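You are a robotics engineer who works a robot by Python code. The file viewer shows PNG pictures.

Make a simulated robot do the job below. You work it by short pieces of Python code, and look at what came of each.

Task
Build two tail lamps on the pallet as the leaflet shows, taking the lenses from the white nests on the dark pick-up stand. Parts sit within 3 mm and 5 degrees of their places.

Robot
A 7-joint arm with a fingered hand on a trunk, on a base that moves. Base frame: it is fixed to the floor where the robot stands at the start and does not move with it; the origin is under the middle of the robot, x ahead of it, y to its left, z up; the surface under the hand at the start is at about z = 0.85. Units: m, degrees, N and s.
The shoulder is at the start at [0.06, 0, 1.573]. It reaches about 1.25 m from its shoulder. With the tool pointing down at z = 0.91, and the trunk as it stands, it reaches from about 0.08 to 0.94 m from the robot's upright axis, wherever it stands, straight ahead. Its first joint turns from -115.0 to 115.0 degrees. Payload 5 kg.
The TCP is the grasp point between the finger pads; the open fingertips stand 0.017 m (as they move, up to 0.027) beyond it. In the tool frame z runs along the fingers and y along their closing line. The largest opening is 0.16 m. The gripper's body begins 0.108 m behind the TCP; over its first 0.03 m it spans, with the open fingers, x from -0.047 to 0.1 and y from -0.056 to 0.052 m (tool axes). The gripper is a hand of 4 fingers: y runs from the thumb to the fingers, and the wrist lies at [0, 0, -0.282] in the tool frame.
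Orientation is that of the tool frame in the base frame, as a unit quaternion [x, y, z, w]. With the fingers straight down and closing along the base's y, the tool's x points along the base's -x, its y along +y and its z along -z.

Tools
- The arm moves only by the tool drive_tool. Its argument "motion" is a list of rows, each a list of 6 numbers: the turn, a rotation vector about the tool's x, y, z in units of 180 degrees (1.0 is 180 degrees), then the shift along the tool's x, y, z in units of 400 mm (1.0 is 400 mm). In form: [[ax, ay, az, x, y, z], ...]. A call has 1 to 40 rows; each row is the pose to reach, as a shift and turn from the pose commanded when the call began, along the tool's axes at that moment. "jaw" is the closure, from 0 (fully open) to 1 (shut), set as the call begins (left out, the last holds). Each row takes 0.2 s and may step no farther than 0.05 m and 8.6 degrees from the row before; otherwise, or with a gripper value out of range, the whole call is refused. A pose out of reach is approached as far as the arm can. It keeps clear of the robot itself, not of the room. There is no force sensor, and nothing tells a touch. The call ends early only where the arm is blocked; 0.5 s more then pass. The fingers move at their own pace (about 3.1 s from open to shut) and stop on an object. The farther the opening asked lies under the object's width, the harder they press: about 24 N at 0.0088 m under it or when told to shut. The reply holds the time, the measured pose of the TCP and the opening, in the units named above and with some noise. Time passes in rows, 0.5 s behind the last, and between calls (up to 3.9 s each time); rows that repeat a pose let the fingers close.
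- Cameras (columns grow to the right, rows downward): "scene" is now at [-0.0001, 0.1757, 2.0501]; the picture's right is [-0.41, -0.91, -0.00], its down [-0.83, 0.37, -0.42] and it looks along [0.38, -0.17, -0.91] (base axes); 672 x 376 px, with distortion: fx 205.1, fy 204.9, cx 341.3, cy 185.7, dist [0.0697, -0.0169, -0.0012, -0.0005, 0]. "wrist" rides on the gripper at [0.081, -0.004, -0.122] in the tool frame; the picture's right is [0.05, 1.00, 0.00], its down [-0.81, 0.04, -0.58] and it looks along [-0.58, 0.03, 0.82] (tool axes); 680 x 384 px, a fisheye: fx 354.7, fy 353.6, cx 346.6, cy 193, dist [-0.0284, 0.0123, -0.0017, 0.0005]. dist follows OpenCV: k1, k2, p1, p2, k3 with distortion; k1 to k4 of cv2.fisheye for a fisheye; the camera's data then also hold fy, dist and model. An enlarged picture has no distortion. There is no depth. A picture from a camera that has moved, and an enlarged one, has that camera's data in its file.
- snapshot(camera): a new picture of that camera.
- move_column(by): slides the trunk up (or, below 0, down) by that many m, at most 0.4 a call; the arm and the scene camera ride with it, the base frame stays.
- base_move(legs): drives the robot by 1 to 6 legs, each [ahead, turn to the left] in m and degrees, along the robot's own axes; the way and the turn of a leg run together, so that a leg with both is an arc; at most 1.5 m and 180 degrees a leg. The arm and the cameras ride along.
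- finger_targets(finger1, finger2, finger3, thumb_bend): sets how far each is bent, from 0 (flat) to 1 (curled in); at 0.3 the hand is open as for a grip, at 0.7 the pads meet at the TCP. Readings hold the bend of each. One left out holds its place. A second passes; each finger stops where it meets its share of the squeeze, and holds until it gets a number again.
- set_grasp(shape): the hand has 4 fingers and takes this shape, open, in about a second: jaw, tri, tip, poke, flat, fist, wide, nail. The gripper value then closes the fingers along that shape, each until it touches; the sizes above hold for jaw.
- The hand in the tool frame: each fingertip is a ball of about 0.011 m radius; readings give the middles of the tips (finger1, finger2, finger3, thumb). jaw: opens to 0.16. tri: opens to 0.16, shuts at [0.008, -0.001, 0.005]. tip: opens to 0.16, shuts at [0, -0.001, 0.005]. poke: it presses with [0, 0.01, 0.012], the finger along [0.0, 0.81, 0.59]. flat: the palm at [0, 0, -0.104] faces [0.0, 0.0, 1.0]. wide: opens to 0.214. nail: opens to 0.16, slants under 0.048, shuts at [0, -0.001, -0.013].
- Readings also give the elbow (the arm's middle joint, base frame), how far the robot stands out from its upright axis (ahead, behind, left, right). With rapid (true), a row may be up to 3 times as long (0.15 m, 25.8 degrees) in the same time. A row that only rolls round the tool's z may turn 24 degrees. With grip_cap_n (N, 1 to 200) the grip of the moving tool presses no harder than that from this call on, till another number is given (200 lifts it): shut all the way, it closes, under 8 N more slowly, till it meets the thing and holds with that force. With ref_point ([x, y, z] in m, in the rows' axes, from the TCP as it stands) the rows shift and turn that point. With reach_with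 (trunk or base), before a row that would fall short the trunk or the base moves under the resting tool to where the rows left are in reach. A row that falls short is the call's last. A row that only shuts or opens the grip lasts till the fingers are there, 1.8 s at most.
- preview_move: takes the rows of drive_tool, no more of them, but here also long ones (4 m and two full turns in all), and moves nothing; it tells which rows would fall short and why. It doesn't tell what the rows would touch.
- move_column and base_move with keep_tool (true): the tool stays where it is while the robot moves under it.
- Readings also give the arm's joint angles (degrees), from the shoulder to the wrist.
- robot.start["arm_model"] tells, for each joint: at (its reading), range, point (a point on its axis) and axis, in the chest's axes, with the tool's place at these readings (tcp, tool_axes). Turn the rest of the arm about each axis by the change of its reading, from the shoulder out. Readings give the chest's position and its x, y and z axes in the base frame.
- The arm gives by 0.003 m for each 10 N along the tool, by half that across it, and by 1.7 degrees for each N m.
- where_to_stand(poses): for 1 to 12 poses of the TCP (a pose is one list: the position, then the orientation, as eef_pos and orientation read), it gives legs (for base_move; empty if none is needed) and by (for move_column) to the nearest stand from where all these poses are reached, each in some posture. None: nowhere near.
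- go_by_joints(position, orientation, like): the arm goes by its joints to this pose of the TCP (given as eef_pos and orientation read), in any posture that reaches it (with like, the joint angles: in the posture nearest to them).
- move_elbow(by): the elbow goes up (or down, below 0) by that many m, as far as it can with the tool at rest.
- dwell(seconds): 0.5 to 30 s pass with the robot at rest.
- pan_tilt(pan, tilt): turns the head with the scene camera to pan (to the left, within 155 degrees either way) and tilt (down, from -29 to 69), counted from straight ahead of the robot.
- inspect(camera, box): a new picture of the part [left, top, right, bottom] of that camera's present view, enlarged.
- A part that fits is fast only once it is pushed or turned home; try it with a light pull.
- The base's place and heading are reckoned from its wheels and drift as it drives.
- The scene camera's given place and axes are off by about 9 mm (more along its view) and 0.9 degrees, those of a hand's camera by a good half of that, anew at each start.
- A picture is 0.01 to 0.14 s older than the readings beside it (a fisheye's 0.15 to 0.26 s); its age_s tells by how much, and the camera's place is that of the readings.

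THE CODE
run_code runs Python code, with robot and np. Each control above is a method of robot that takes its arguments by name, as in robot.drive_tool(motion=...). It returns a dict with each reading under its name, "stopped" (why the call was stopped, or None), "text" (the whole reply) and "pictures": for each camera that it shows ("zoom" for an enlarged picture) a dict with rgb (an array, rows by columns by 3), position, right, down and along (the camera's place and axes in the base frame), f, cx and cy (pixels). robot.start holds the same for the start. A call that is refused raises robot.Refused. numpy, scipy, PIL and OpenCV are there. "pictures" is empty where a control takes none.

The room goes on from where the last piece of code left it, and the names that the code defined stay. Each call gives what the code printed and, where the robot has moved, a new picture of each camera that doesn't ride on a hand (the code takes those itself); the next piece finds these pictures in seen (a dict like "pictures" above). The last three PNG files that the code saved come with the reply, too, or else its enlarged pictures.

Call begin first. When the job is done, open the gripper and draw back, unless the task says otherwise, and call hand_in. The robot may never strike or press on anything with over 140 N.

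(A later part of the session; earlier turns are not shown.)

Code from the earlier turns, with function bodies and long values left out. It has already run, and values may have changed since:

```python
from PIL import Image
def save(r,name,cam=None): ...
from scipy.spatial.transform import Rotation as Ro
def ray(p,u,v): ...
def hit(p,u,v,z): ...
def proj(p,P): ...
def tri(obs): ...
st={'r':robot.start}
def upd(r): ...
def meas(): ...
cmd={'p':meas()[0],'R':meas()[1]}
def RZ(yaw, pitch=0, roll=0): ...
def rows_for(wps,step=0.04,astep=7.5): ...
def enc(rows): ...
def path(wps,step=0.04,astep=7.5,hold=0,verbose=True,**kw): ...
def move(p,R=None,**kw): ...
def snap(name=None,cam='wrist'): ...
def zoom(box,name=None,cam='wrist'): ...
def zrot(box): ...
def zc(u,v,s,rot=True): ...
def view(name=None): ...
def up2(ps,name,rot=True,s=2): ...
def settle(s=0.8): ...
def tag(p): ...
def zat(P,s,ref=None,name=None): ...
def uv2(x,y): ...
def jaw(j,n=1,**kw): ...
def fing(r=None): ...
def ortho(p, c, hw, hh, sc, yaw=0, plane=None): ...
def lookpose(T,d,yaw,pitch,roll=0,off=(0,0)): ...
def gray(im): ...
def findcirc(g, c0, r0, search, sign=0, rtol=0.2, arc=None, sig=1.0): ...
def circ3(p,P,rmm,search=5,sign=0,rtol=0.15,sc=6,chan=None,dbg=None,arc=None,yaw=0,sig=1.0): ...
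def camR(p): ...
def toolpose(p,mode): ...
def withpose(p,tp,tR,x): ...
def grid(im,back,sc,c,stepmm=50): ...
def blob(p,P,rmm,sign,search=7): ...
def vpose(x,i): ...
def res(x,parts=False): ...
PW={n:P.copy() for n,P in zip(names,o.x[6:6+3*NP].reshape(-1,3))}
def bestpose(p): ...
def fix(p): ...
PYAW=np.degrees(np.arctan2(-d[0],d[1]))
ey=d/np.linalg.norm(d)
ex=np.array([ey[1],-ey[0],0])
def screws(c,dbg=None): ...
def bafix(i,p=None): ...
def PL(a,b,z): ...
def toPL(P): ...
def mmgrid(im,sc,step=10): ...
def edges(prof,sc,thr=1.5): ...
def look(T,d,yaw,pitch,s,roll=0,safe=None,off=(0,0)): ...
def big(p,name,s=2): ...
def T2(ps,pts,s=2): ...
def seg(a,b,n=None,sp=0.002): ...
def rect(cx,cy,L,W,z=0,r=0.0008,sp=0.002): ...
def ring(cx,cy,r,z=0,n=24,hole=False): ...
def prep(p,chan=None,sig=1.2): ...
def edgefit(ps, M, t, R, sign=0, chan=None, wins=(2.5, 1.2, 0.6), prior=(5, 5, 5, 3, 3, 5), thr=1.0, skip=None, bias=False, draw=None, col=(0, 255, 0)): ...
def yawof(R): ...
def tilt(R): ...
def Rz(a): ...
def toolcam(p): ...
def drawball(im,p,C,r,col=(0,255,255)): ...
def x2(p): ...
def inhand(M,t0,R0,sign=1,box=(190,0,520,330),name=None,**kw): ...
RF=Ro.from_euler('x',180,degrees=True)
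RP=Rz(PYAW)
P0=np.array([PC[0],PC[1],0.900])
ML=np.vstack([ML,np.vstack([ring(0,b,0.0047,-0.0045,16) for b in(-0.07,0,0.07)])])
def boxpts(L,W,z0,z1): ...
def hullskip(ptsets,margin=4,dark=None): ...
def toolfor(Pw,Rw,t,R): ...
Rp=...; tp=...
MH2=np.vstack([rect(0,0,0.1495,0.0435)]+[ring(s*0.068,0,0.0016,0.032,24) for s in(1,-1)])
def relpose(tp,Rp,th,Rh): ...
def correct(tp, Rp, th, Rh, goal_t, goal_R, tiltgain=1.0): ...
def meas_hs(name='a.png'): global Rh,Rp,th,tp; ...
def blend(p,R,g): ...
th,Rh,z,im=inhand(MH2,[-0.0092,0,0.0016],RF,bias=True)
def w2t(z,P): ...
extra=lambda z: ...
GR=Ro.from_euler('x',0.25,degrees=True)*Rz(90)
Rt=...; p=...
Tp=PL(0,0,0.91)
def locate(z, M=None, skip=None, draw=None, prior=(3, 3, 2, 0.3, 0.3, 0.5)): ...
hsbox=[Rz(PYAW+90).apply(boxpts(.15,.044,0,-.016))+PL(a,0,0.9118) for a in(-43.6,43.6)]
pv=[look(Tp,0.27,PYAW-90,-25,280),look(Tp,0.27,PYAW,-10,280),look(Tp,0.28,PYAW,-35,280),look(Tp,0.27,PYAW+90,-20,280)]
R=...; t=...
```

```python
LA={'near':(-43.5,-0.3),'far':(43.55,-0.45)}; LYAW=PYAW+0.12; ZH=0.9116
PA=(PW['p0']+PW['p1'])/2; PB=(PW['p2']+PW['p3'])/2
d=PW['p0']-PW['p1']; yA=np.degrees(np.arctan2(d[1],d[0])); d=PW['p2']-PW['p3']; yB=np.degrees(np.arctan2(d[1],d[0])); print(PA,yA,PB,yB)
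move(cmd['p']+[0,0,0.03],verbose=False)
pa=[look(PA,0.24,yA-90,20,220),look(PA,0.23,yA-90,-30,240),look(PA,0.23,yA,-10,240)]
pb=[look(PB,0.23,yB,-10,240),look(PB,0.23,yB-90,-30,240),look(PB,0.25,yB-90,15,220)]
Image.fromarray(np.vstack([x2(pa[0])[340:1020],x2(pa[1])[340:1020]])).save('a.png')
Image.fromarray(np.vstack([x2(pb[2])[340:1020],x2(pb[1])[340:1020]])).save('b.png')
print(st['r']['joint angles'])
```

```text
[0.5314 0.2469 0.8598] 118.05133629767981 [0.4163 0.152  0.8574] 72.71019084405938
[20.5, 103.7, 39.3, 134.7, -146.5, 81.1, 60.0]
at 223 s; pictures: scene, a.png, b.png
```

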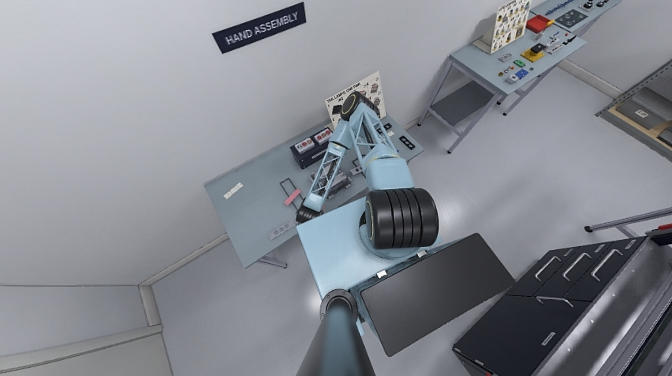

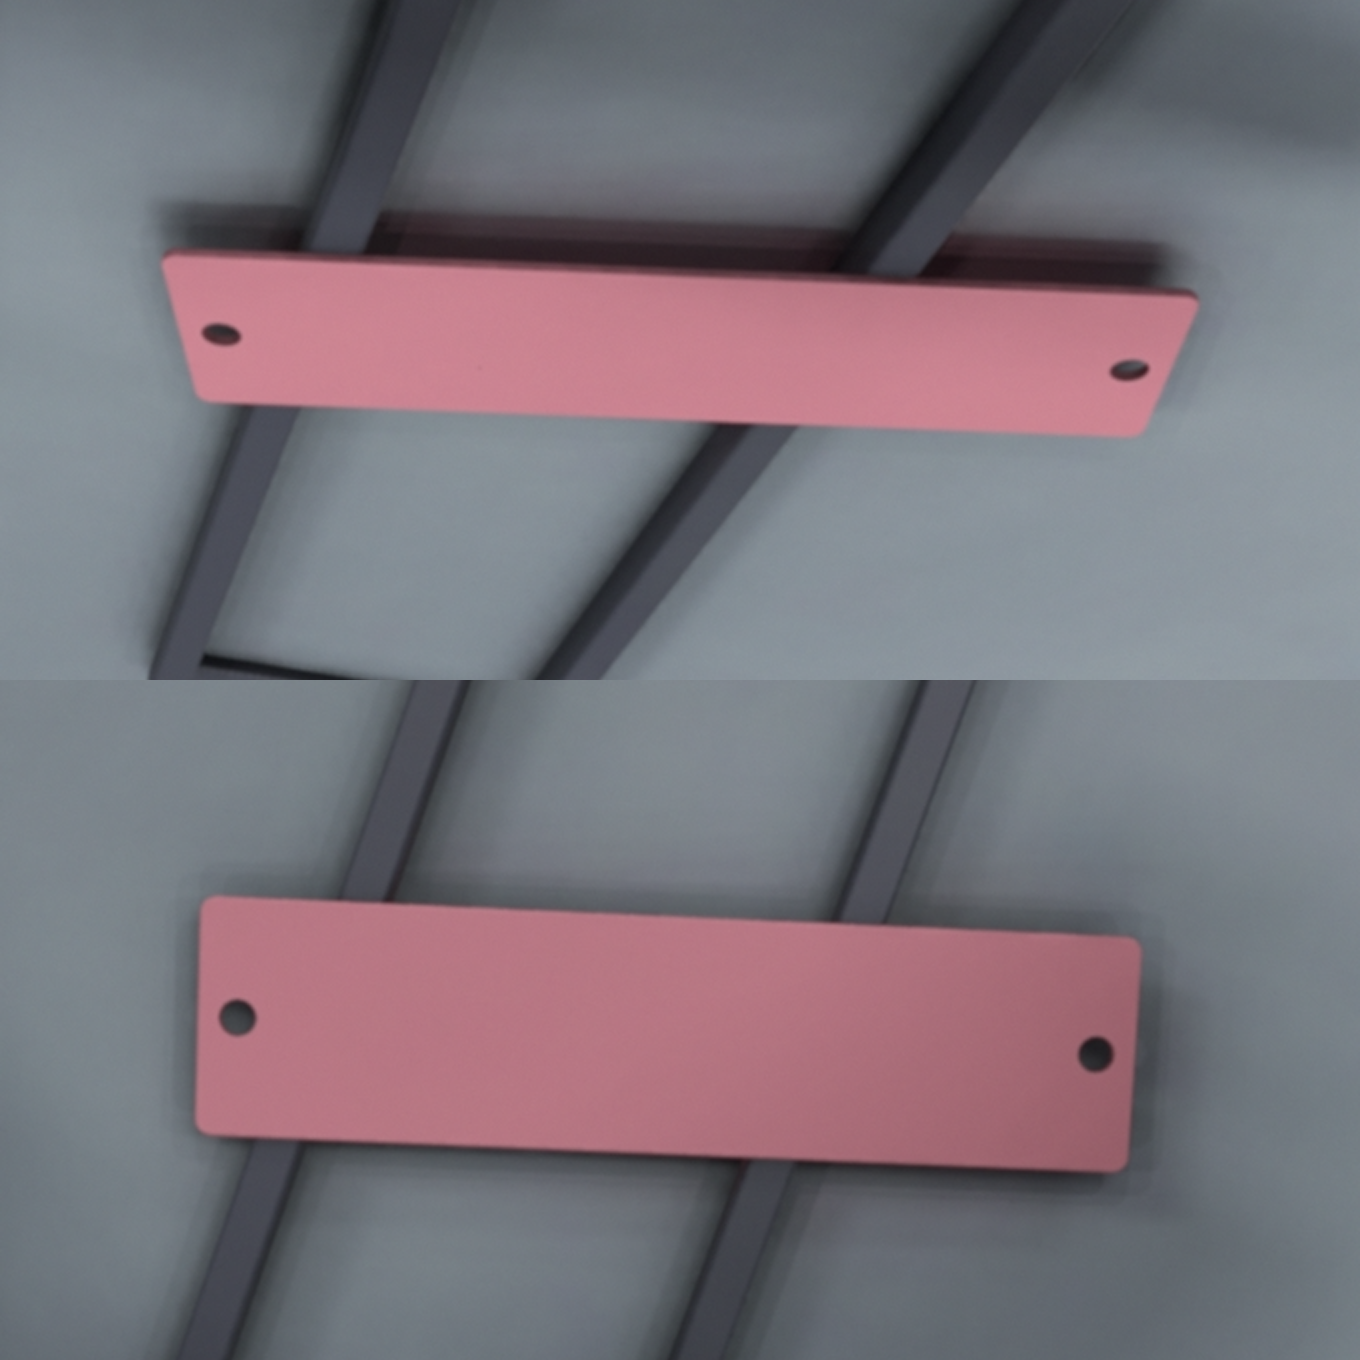

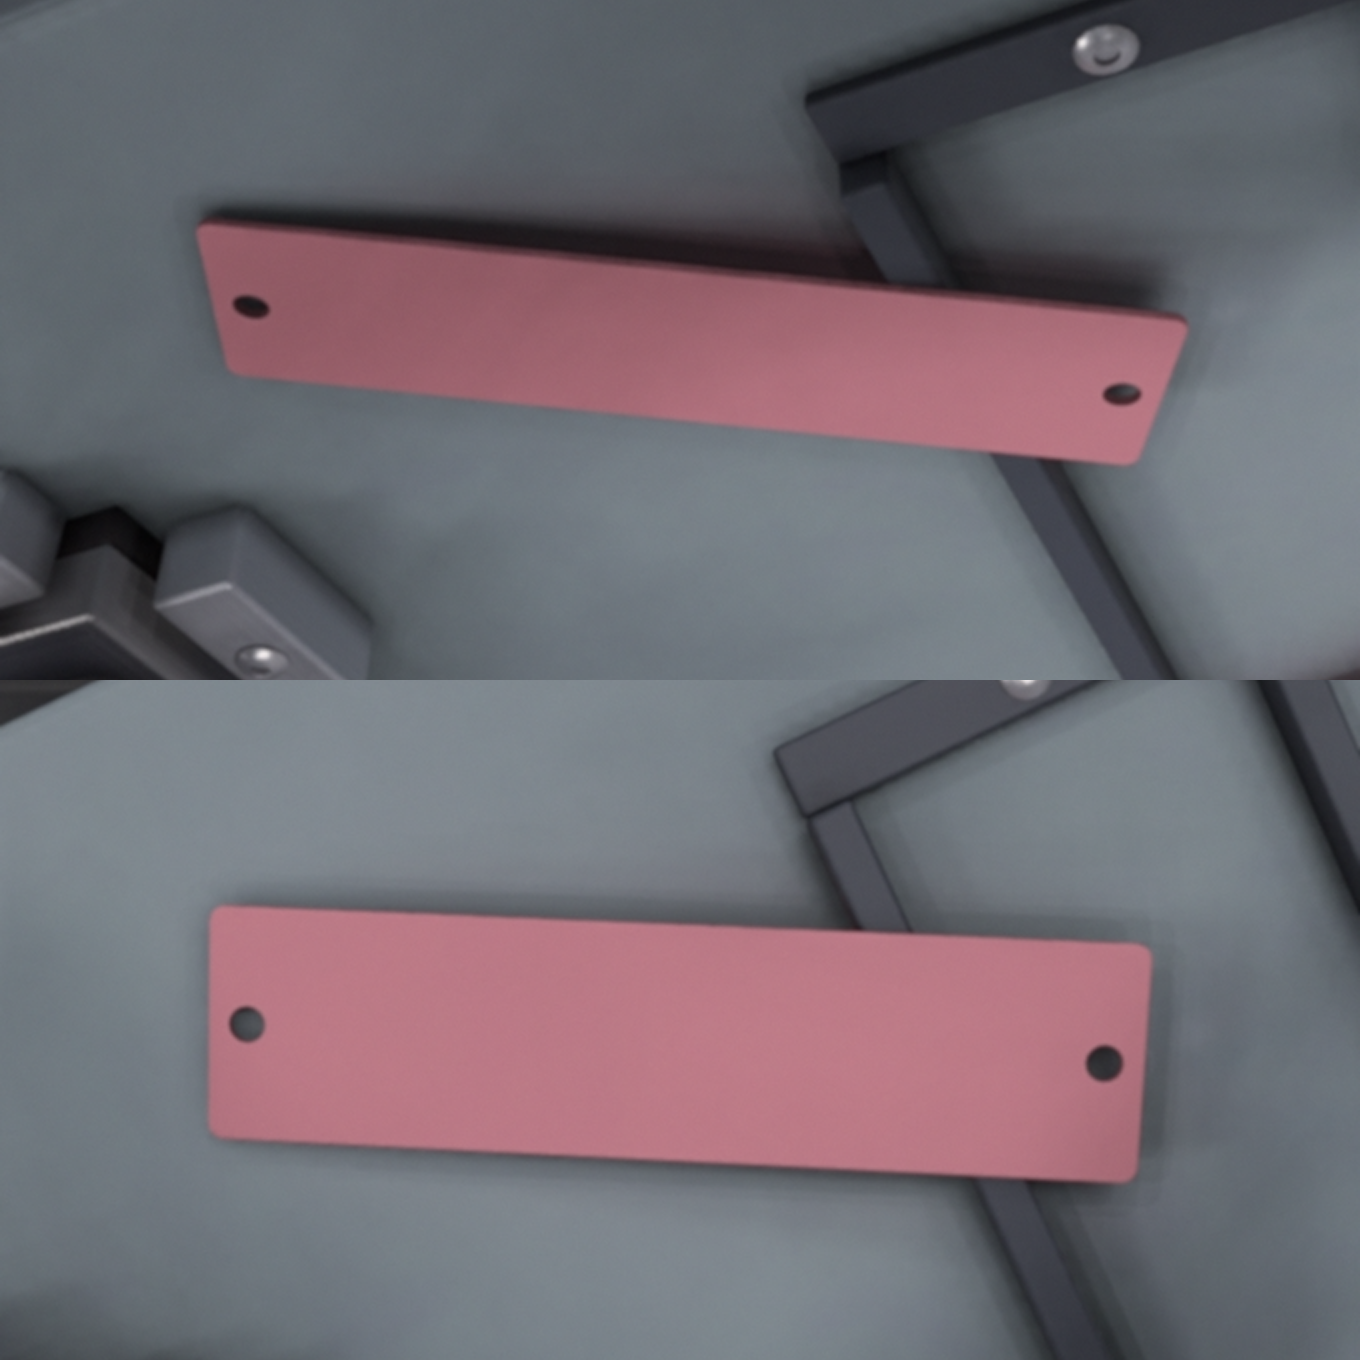

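```python
print(st['r']['text']); print(cmd['p'],meas()[0])
for p in pa+pb: print(p['q'],((p['tcp']-p['cp'])*1000).round(1),p['cp'])
```

```text
time_s: 222.9
eef_pos: [0.337, 0.173, 0.9211]
orientation: [0.15, 0.98, -0.02, 0.127]
width: 0.1591
shape: jaw
bend: [0.3, 0.3, 0.3, 0.31]
fingertips: [[0.03, 0.0907, 0.0055], [0.0002, 0.0905, 0.0059], [-0.03, 0.0908, 0.0062], [-0.0002, -0.0921, 0.0038]]
joint angles: [20.5, 103.7, 39.3, 134.7, -146.5, 81.1, 60.0]
elbow: [0.5178, -0.1381, 1.3945]
trunk travel left (down, up): [-0.898, 0.092]
robot x, y, heading: [-0.0027, -0.0014, -0.2]
stands out: [0.613, 0.31, 0.35, 0.35]
chest position: [0.0008, 0.0001, 1.5453]
chest axes: [[1.0, 0.0001, -0.0001], [-0.0001, 1.0, -0.0001], [0.0001, 0.0001, 1.0]]
head pan, tilt: [-24.3, 65.3]
[0.3367 0.1731 0.9202] [0.337  0.173  0.9211]
[25.6, 100.1, 38.3, 123.1, -156.9, 57.9, 10.8] [-0.7 -1.3  0.8] [0.4629 0.2068 0.9095]
[7.4, 95.3, 49.2, 85.8, -68.0, 69.7, -50.0] [1.1 1.4 0.7] [0.5222 0.2388 0.9426]
[8.4, 85.4, 40.6, 107.9, -106.8, 51.6, -102.2] [ 2.6 -0.5 -0.5] [0.5525 0.2134 0.9335]
[22.6, 88.9, 40.0, 125.4, -115.8, 57.9, -52.8] [ 0.6 -0.5  0.1] [0.4073 0.1133 0.931 ]
[36.3, 97.5, 50.1, 112.3, -79.2, 55.5, -7.0] [ 0.9 -0.6  0.2] [0.404  0.1528 0.9401]
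[20.5, 103.7, 39.3, 134.7, -146.5, 81.1, 60.0] [ 0.3 -0.1  0.9] [0.3367 0.1731 0.9202]
at 223 s; pictures: none, as the robot has not moved
```

```python
path([([0.42,0.19,1.0],RZ(0,0)),([0.53,0.25,1.0],RZ(30,0))]); print(st['r']['joint angles'],st['r']['elbow'])
r=upd(robot.move_elbow(by=0.4)); print(r['joint angles'],r['elbow'],r['stopped'],meas()[0]-cmd['p'],r['chest position'])
pink=lambda a: a[...,0]-0.5*(a[...,1]+a[...,2])+0.3*a.mean(2)
def plate(L,W,hs,hr,r=0.003): return np.vstack([rect(0,0,L,W,0,r)]+[ring(s*hs,0,hr,0,28,True) for s in(1,-1)])
MP=plate(0.119,0.030,0.054,0.0023)
for nm,ps,c,y in(('A',pa,PA,yA),('B',pb,PB,yB)):
    R_=Rz(y)*Ro.from_euler('y',0 if nm=='A' else -4.5,degrees=True)
    for p in ps:
        t,R,info=edgefit([p],MP,c,R_,1,chan=pink,bias=True,prior=(3,3,3,3,3,3)); print(nm,t,yawof(R),tilt(R),info)
im,back=ortho(pa[1],[0.5314,0.2469,0.8598],70,22,9,yA-90); g=pink(im.astype(float)); H,W=g.shape
print(edges(g[H//2-5:H//2+5].mean(0),9),edges(g[:,W//2-20:W//2+20].mean(1),9))
Image.fromarray(mmgrid(im,9)).save('a.png')
```

```text
t 224.9 pos [0.5308 0.248  1.0006] err mm [ 0.8 -2.   0.6] rot err [0.05 0.25 0.13] w 0.1591
[14.7, 81.3, 48.6, 114.1, -99.5, 48.8, -20.5] [0.552, -0.0945, 1.5921]
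[-19.7, 62.6, 9.0, 114.4, -66.9, 8.4, -29.4] [0.4948, 0.1616, 1.7361] None [ 0.0004 -0.0021  0.0004] [0.0007, 0.0008, 1.5433]
A [0.533  0.2482 0.8581] 117.82075952502824 [-0.0703 -0.8902] {'n': 207, 'inl': 179, 'med': 0.042, 'bias': np.float64(-0.08)}
A [0.5316 0.2471 0.8563] 117.95028545457522 [ 0.1032 -0.8416] {'n': 216, 'inl': 173, 'med': 0.029, 'bias': np.float64(0.2)}
A [0.5308 0.2474 0.859 ] 118.06573269486437 [-0.7514  0.1253] {'n': 216, 'inl': 179, 'med': 0.043, 'bias': np.float64(0.03)}
B [0.416  0.1533 0.8551] 72.67611448091856 [4.5254 2.3216] {'n': 216, 'inl': 173, 'med': 0.041, 'bias': np.float64(0.16)}
B [0.4172 0.1516 0.854 ] 72.82634437331399 [5.3612 1.0869] {'n': 216, 'inl': 173, 'med': 0.03, 'bias': np.float64(0.13)}
B [0.418  0.1523 0.8556] 72.86444253917196 [4.6818 1.1094] {'n': 206, 'inl': 160, 'med': 0.051, 'bias': np.float64(-0.1)}
[(58.78, 8.1), (55.89, -7.8), (51.66, 9.2), (-51.62, -10.3), (-55.99, 9.8), (-58.76, -9.6)] [(14.98, 9.9), (-15.0, -9.5)]
at 227 s; pictures: scene, a.png
```

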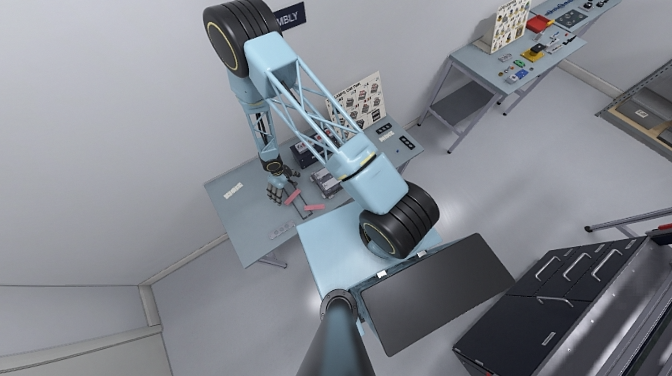

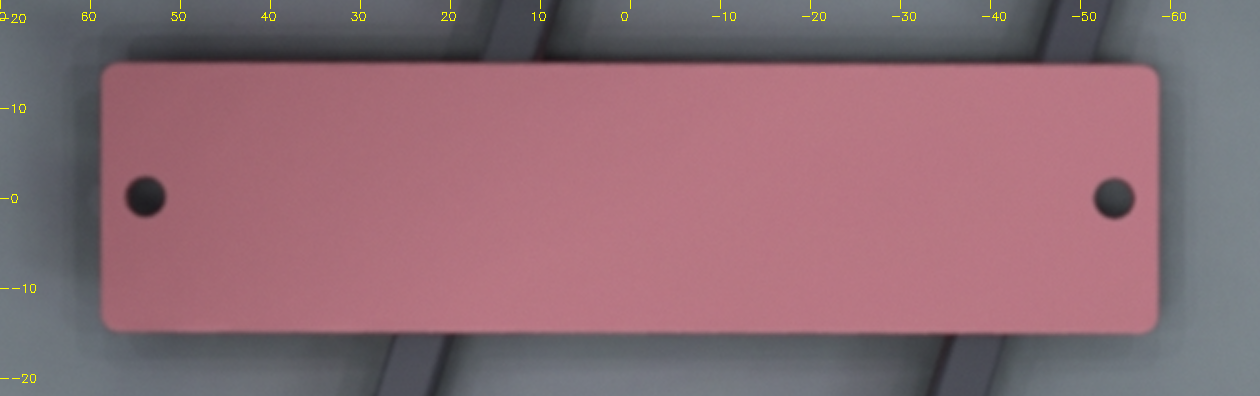

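```python
MP=plate(0.118,0.030,0.054,0.00222)
def Rpart(yaw,tx=0,ty=0): return Rz(yaw)*Ro.from_euler('y',-tx,degrees=True)*Ro.from_euler('x',ty,degrees=True)
ts=[];Rs=[]
for p in pb:
    t,R,info=edgefit([p],MP,[0.417,0.152,0.856],Rpart(72.8,4.7,1.4),1,chan=pink,bias=True,prior=(3,3,3,3,3,3)); print(t,yawof(R),tilt(R),info); ts.append(t); Rs.append(R)
PBt=np.mean(ts,0); RB=Ro.concatenate(Rs).mean(); print(PBt,tilt(RB))
r=upd(robot.set_grasp(shape='nail')); jaw(0.75,2); settle(0.5); fing()
RF2=Ro.from_euler('y',180,degrees=True)   # part x = -tool x
Rg=Rpart(yawof(RB),tilt(RB)[0],0.0)*RF2.inv()
g0=PBt-Rg.apply([0,-0.0005,-0.003])
path([(g0+[0,0,0.10],Rg),(g0+[0,0,0.025],Rg)],step=0.03); settle(); print(st['r']['joint angles'],st['r']['elbow'])
def inhand(M,t0,R0,sign=1,box=(190,0,520,330),name=None,ref=None,**kw):
    z=fix(tag(zoom(box))); zt=toolcam(z); im=x2(z)
    t,R,info=edgefit([zt],M,t0,R0,sign,draw=[im],**kw)
    ref=RF if (R.apply([1,0,0])[0]>0) else RF2
    print('in tool mm',(t*1000).round(2),'rot',np.degrees((R*ref.inv()).as_rotvec()).round(2),info)
    if name: Image.fromarray(im).save(name)
    return t,R,z,im
th,Rh,z,im=inhand(MP,Rg.inv().apply(PBt-cmd['p']),Rg.inv()*RB,chan=pink,bias=True,name='a.png')
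w=view('w.png')
```

```text
[0.4158 0.1524 0.8569] 72.67649385907161 [4.7841 2.3932] {'n': 214, 'inl': 214, 'med': 0.021, 'bias': np.float64(0.04)}
[0.417  0.1517 0.8562] 72.81402928183797 [5.1587 2.3535] {'n': 214, 'inl': 214, 'med': 0.022, 'bias': np.float64(0.04)}
[0.417  0.1525 0.8565] 72.8489246947332 [4.6746 1.8454] {'n': 214, 'inl': 167, 'med': 0.038, 'bias': np.float64(0.05)}
[0.4166 0.1522 0.8565] [4.8726 2.1974]
232.3 nail w 0.0396 bend [0.02, 0.64, 0.02, 0.5] tips [[30.0, 121.8, -13.3], [-0.1, 31.4, -11.8], [-29.7, 123.0, -13.4], [0.1, -32.4, -13.9]]
t 234.8 pos [0.4166 0.1505 0.8782] err mm [ 0.4 -2.1 -0.3] rot err [-0.03  0.01 -0.12] w 0.0396
[-52.5, 85.5, -26.1, 123.1, -43.8, -42.3, -74.7] [0.3782, 0.3854, 1.541]
in tool mm [ 0.94  0.32 22.14] rot [-2.34 -0.   -0.04] {'n': 214, 'inl': 213, 'med': 0.024, 'bias': np.float64(0.06)}
at 236 s; pictures: scene, a.png, w.png
```

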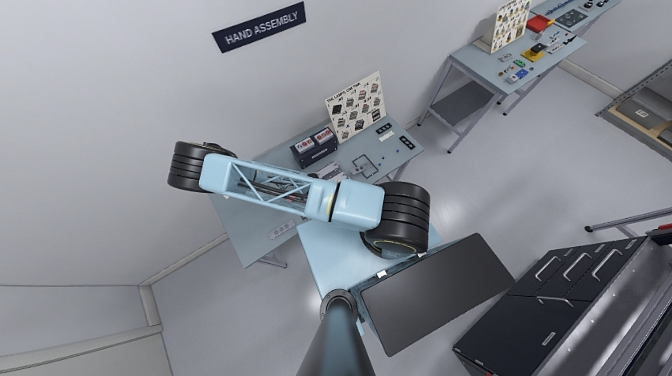

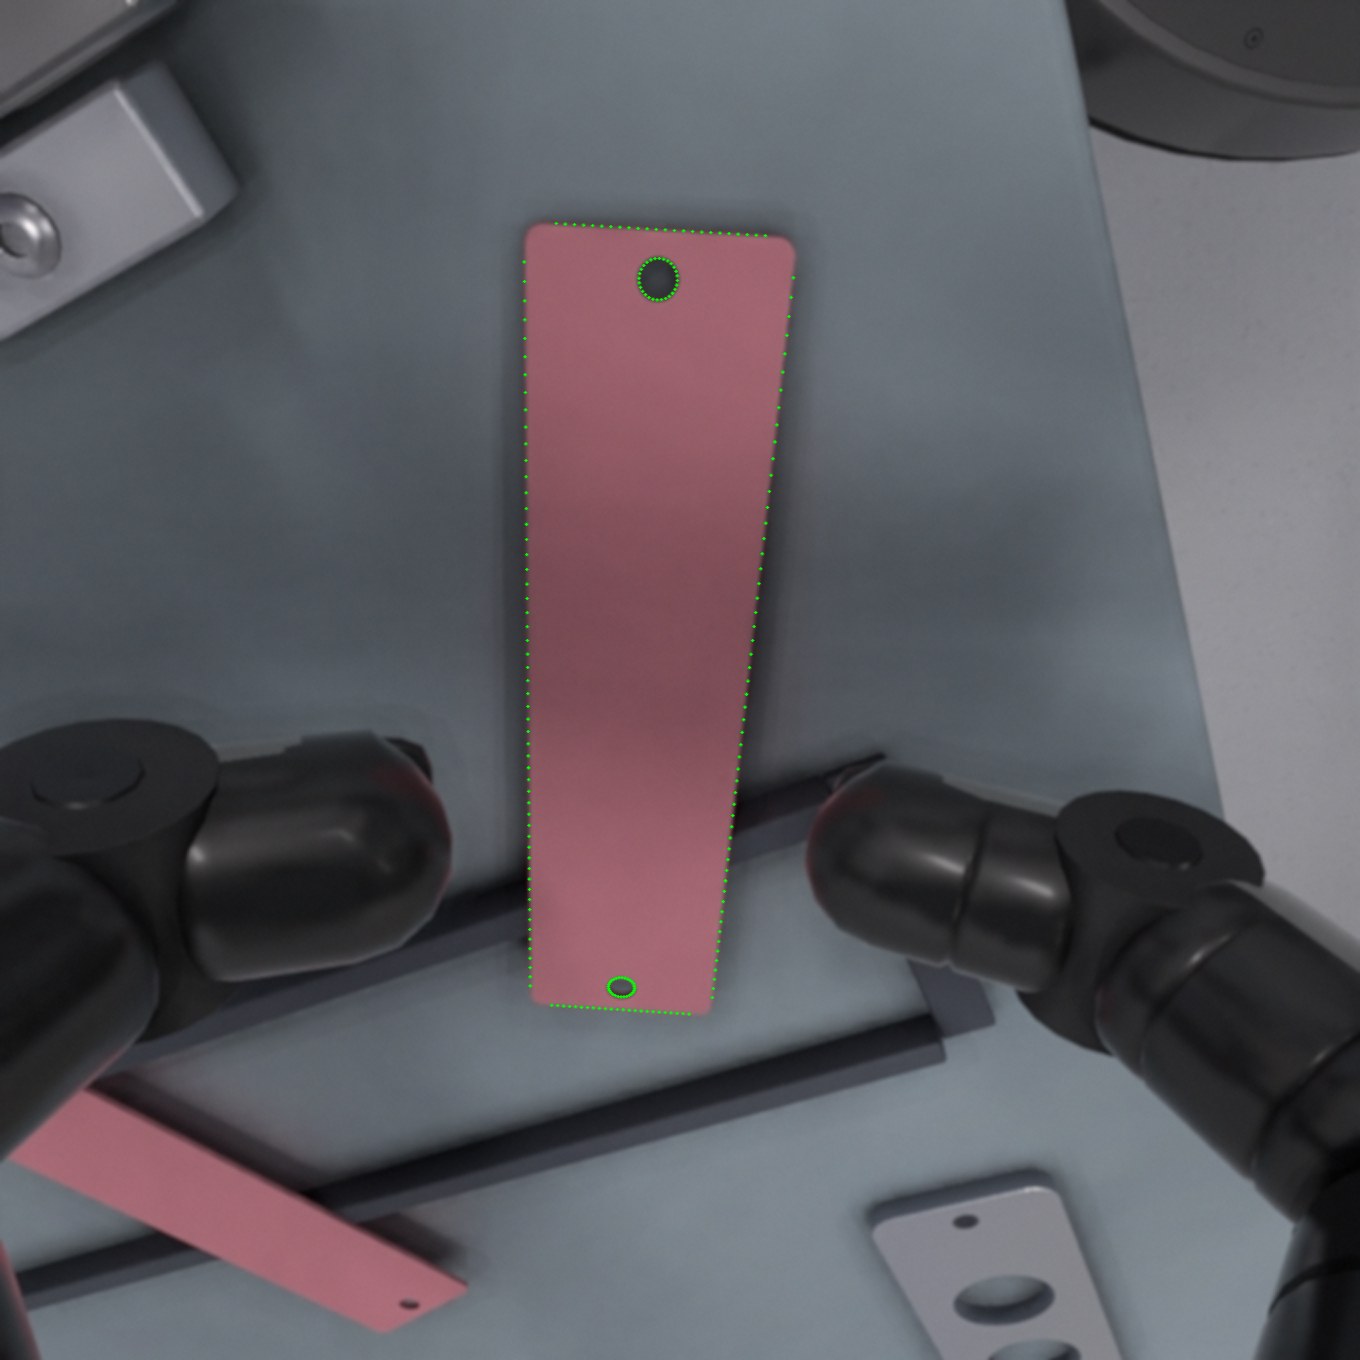

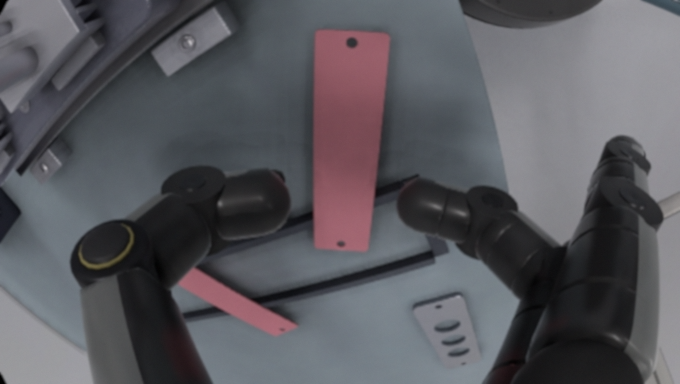

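```python
def aim(th,Rh,goal_t,goal_R,g=1.0):
    # part stands still in the world; move the tool so that the part comes to goal (tool frame)
    dR=Ro.from_rotvec((Rh*goal_R.inv()).as_rotvec()*g); return cmd['p']+cmd['R'].apply(th-dR.apply(goal_t)),cmd['R']*dR
p,Rt=aim(th,Rh,np.array([0,-0.0003,-0.003]),RF2); print(p)
move(p+[0,0,0.008],Rt,step=0.01,verbose=False); move(p,Rt,step=0.003); settle(); fing()
th,Rh,z,im=inhand(MP,[0,0,-0.003],RF2,chan=pink,bias=True,name='a.png')
```

```text
[0.4158 0.154  0.8534]
t 237.4 pos [0.4169 0.1532 0.8531] err mm [ 1.1 -0.8 -0.3] rot err [ 0.26 -0.09  0.22] w 0.0396
238.2 nail w 0.0396 bend [0.03, 0.64, 0.02, 0.5] tips [[30.0, 121.8, -13.3], [-0.1, 31.4, -11.8], [-29.7, 123.0, -13.4], [0.1, -32.4, -13.9]]
in tool mm [ 1.28 -0.48 -2.7 ] rot [-0.24  0.24  0.3 ] {'n': 214, 'inl': 214, 'med': 0.025, 'bias': np.float64(0.03)}
at 238 s; pictures: scene, a.png
```

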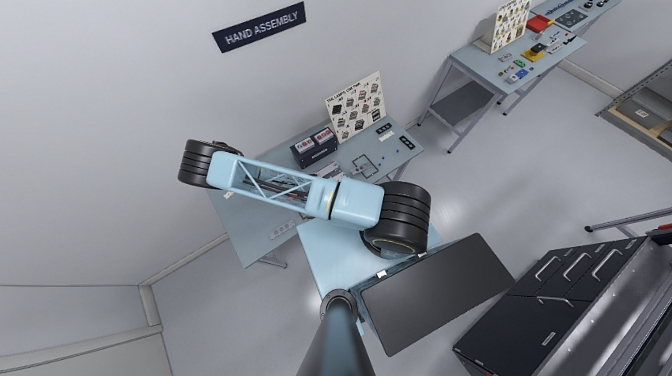

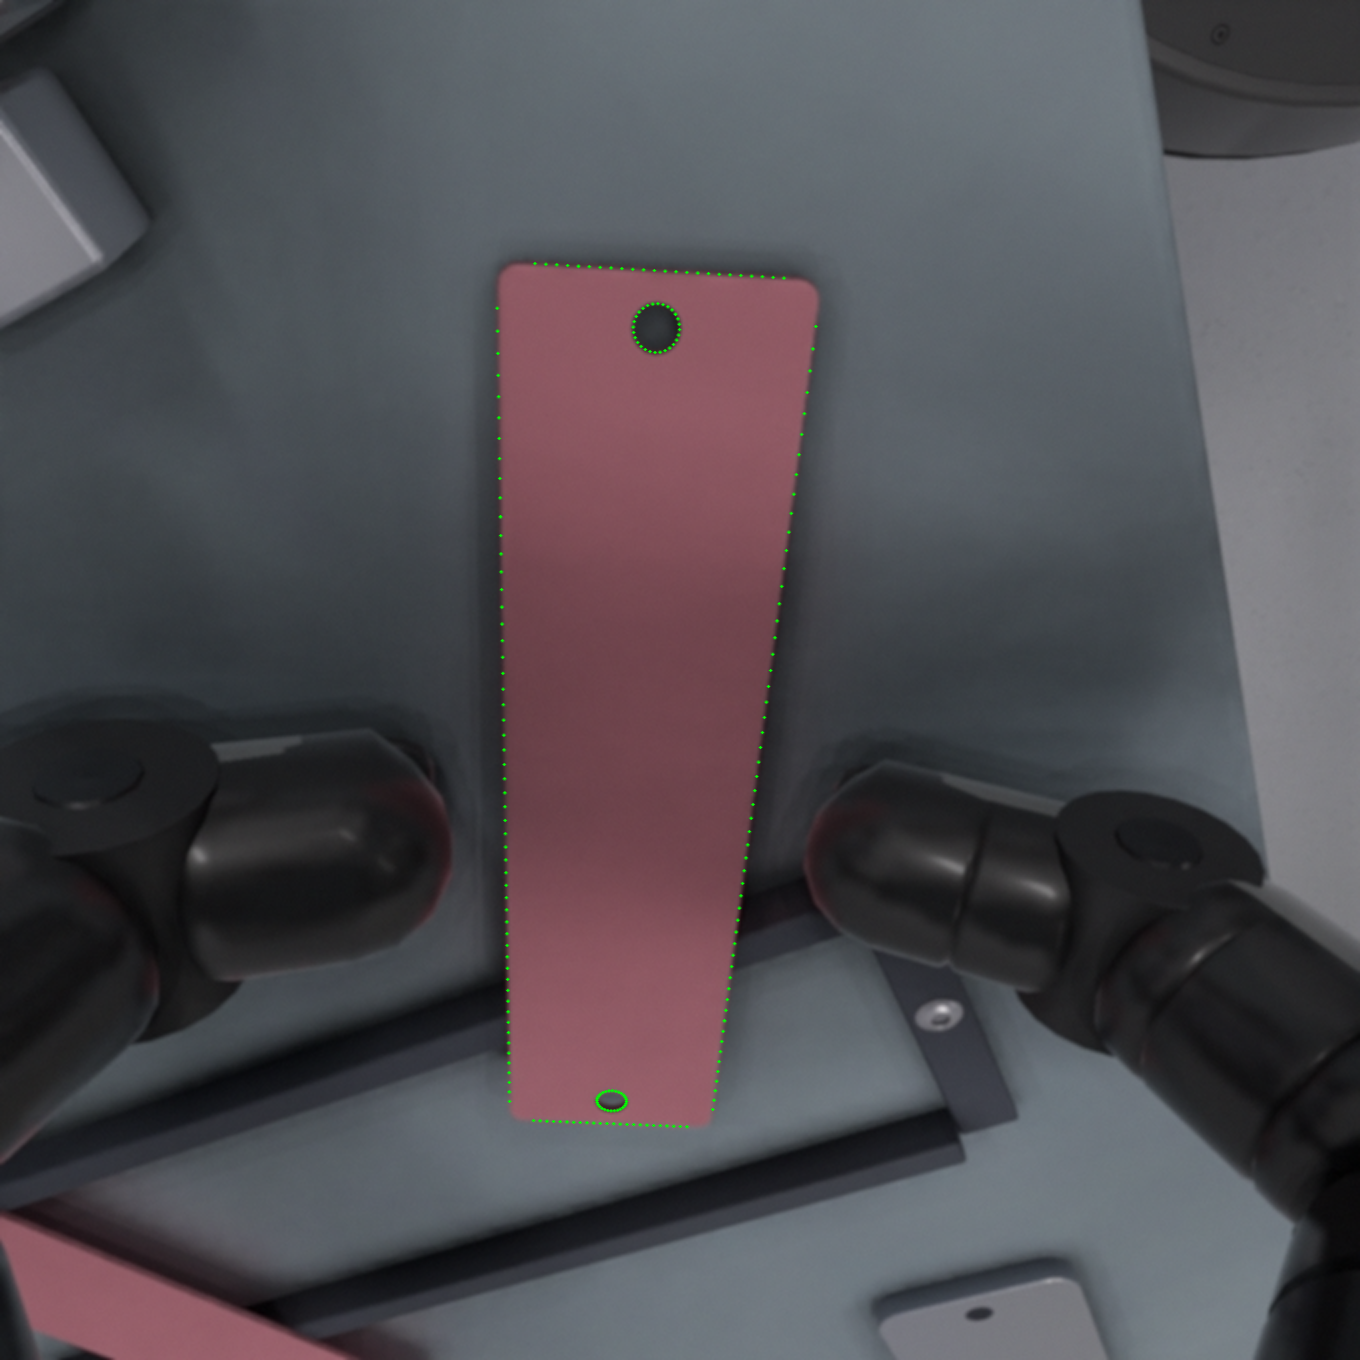

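```python
r=jaw(1.0,3,grip_cap_n=5); fing(); settle(1.0); fing()
nodark=hullskip([],0,dark=48)
th,Rh,z,im=inhand(MP,th,Rh,chan=pink,bias=True,name='a.png',wins=(5,2.5,1.2,.6),prior=(5,5,5,8,8,8))
```

```text
240.1 nail w 0.0174 bend [0.13, 0.72, 0.15, 0.55] tips [[30.2, 111.0, -3.1], [-0.4, 17.6, -11.7], [-30.3, 109.6, -3.5], [0.1, -23.2, -14.2]]
241.1 nail w 0.0173 bend [0.16, 0.72, 0.22, 0.55] tips [[30.4, 105.9, -0.3], [-0.4, 17.6, -11.7], [-29.4, 101.0, 1.2], [0.1, -23.2, -14.2]]
in tool mm [ 1.32 -3.03 -2.67] rot [-0.61  0.34  0.5 ] {'n': 192, 'inl': 189, 'med': 0.024, 'bias': np.float64(0.03)}
at 241 s; pictures: scene, a.png
```

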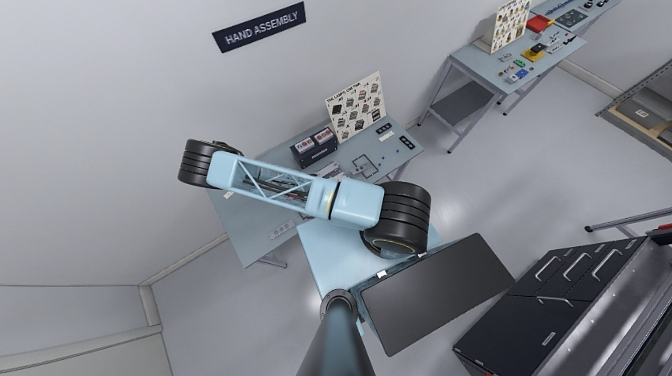

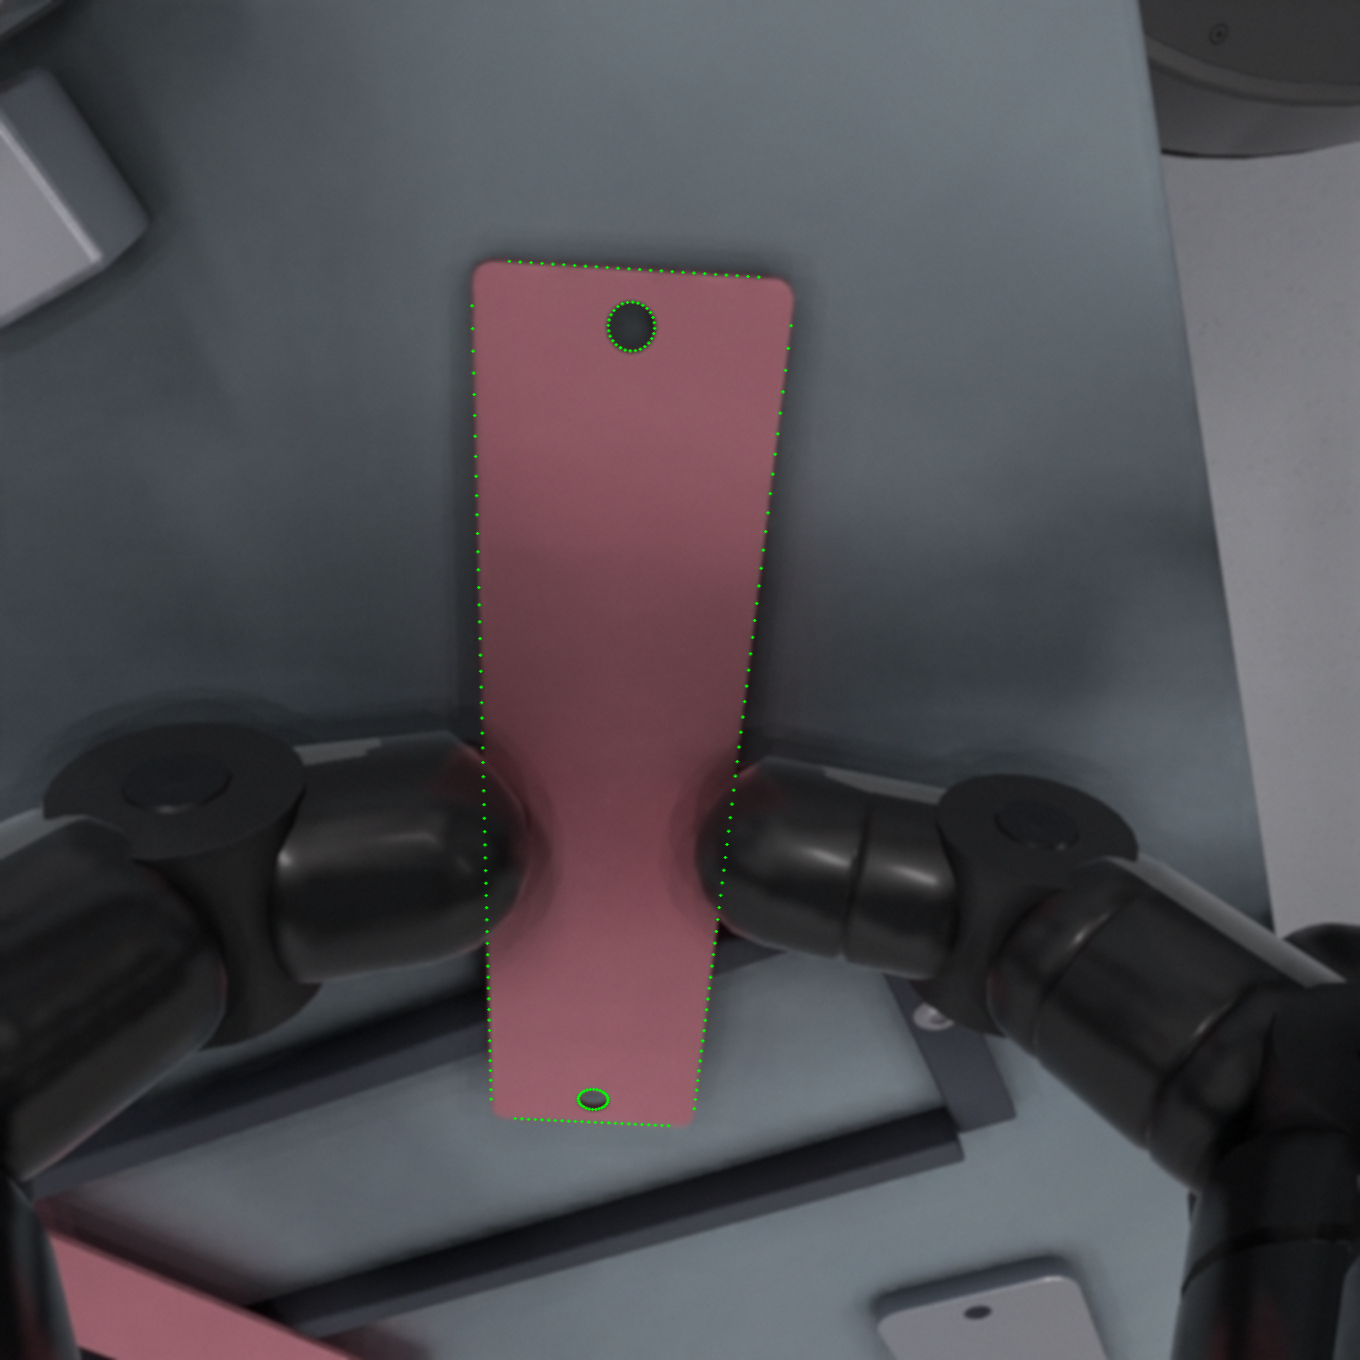

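```python
settle(1.5); fing()
r=upd(robot.finger_targets(finger1=0.0,finger3=0.0)); fing(); print(r['stopped']); settle(1.0); fing()
th,Rh,z,im=inhand(MP,th,Rh,chan=pink,bias=True,name='a.png',prior=(5,5,5,8,8,8))
```

```text
242.6 nail w 0.0173 bend [0.16, 0.72, 0.22, 0.55] tips [[30.4, 105.9, -0.3], [-0.4, 17.6, -11.7], [-29.4, 101.0, 1.2], [0.1, -23.2, -14.2]]
243.5 fingers w 0.1214 bend [0.15, 0.72, 0.15, 0.55] tips [[30.3, 109.3, -2.3], [-0.4, 17.6, -11.7], [-29.8, 108.9, -3.5], [0.1, -23.2, -14.2]]
None
244.5 fingers w 0.1219 bend [0.15, 0.72, 0.14, 0.55] tips [[30.3, 109.3, -2.3], [-0.4, 17.6, -11.7], [-29.7, 111.2, -4.9], [0.1, -23.2, -14.2]]
in tool mm [ 1.32 -2.97 -2.61] rot [-0.14  0.34  0.49] {'n': 192, 'inl': 189, 'med': 0.025, 'bias': np.float64(0.02)}
at 245 s; pictures: scene, a.png
```

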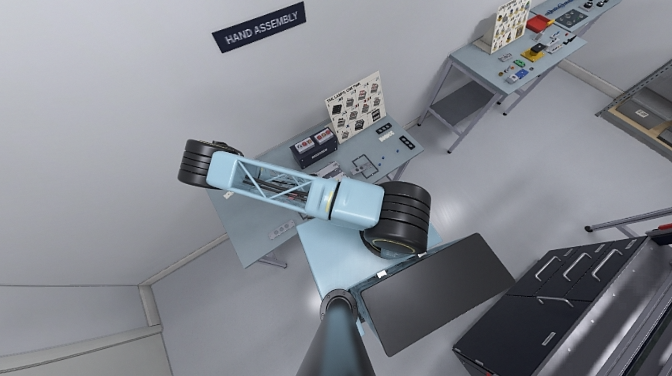

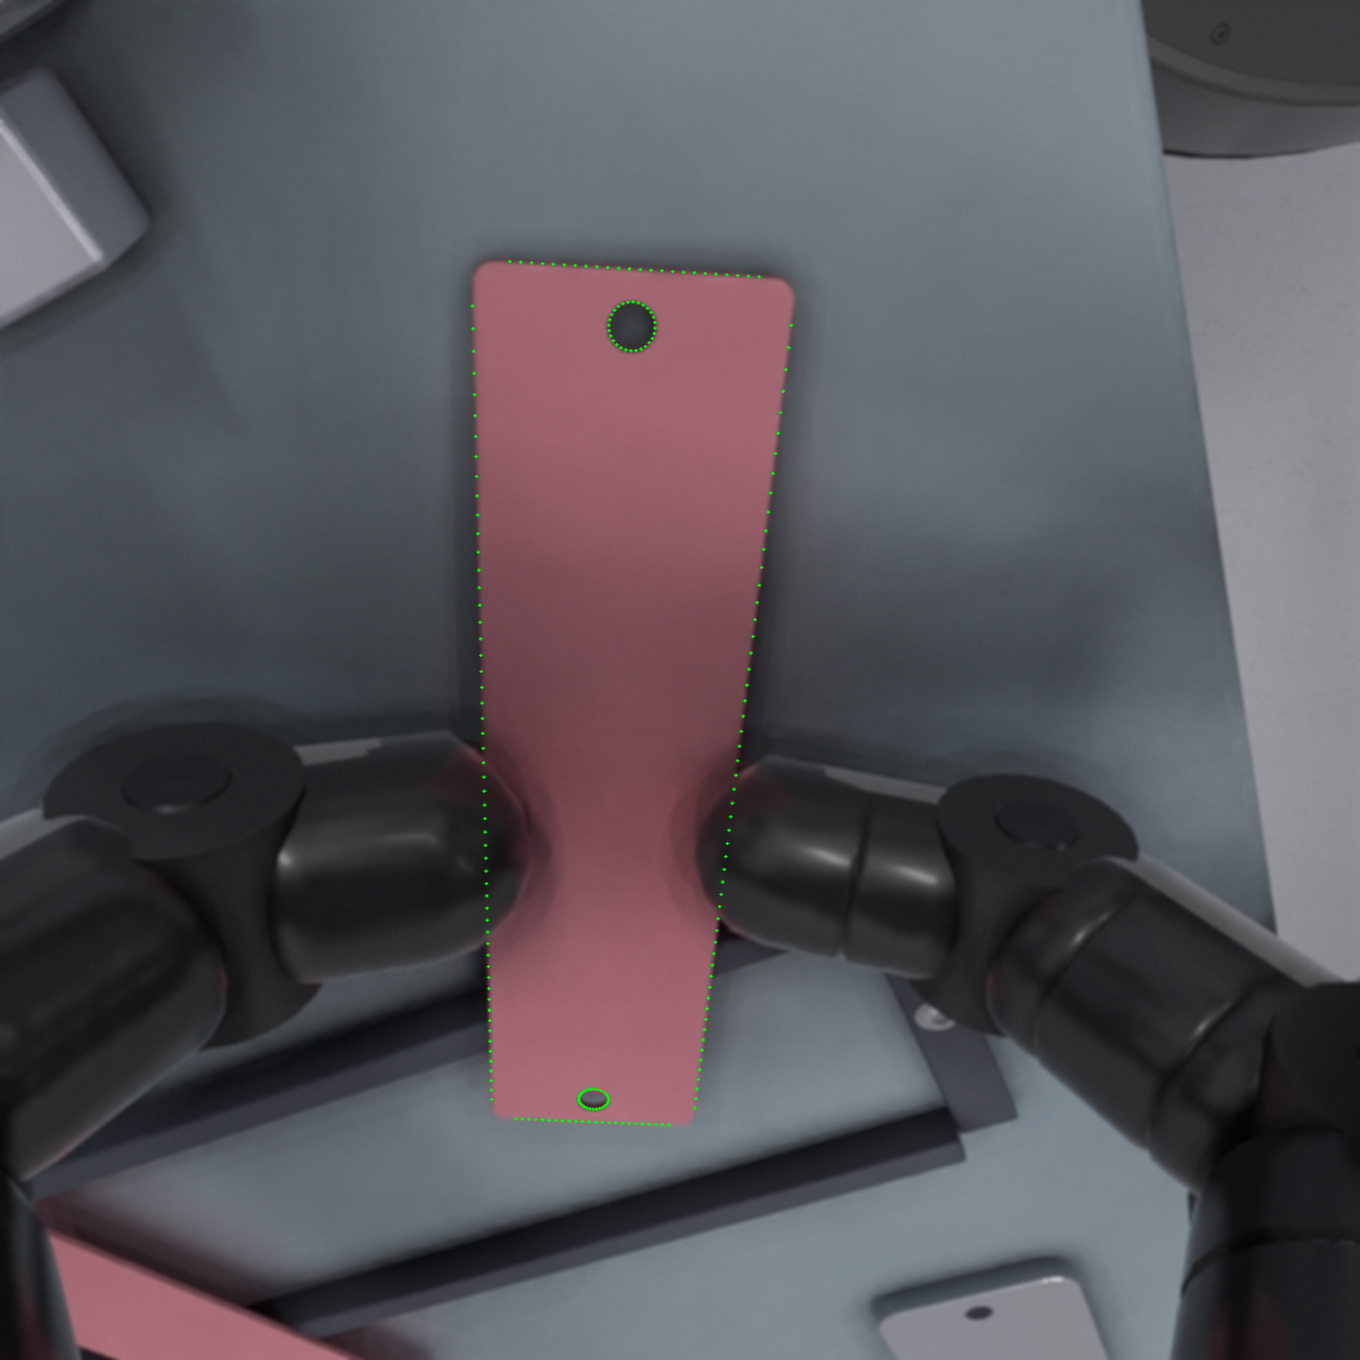

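```python
r=jaw(0.91,3,grip_cap_n=8); fing(); settle(1.0); fing()
th,Rh,z,im=inhand(MP,th,Rh,chan=pink,bias=True,name='a.png',wins=(4,2,1,.6),prior=(5,5,5,8,8,8))
```

```text
245.6 nail w 0.0168 bend [0.15, 0.71, 0.1, 0.55] tips [[30.3, 109.3, -2.3], [-0.4, 18.1, -10.9], [-30.4, 113.7, -5.2], [0.1, -23.2, -14.2]]
246.6 nail w 0.0168 bend [0.19, 0.71, 0.19, 0.55] tips [[30.0, 103.5, -0.2], [-0.4, 18.1, -10.9], [-29.3, 105.1, -1.0], [0.1, -23.2, -14.2]]
in tool mm [ 1.31 -2.64 -2.34] rot [-0.17  0.32  0.51] {'n': 190, 'inl': 189, 'med': 0.025, 'bias': np.float64(0.03)}
at 247 s; pictures: scene, a.png
```

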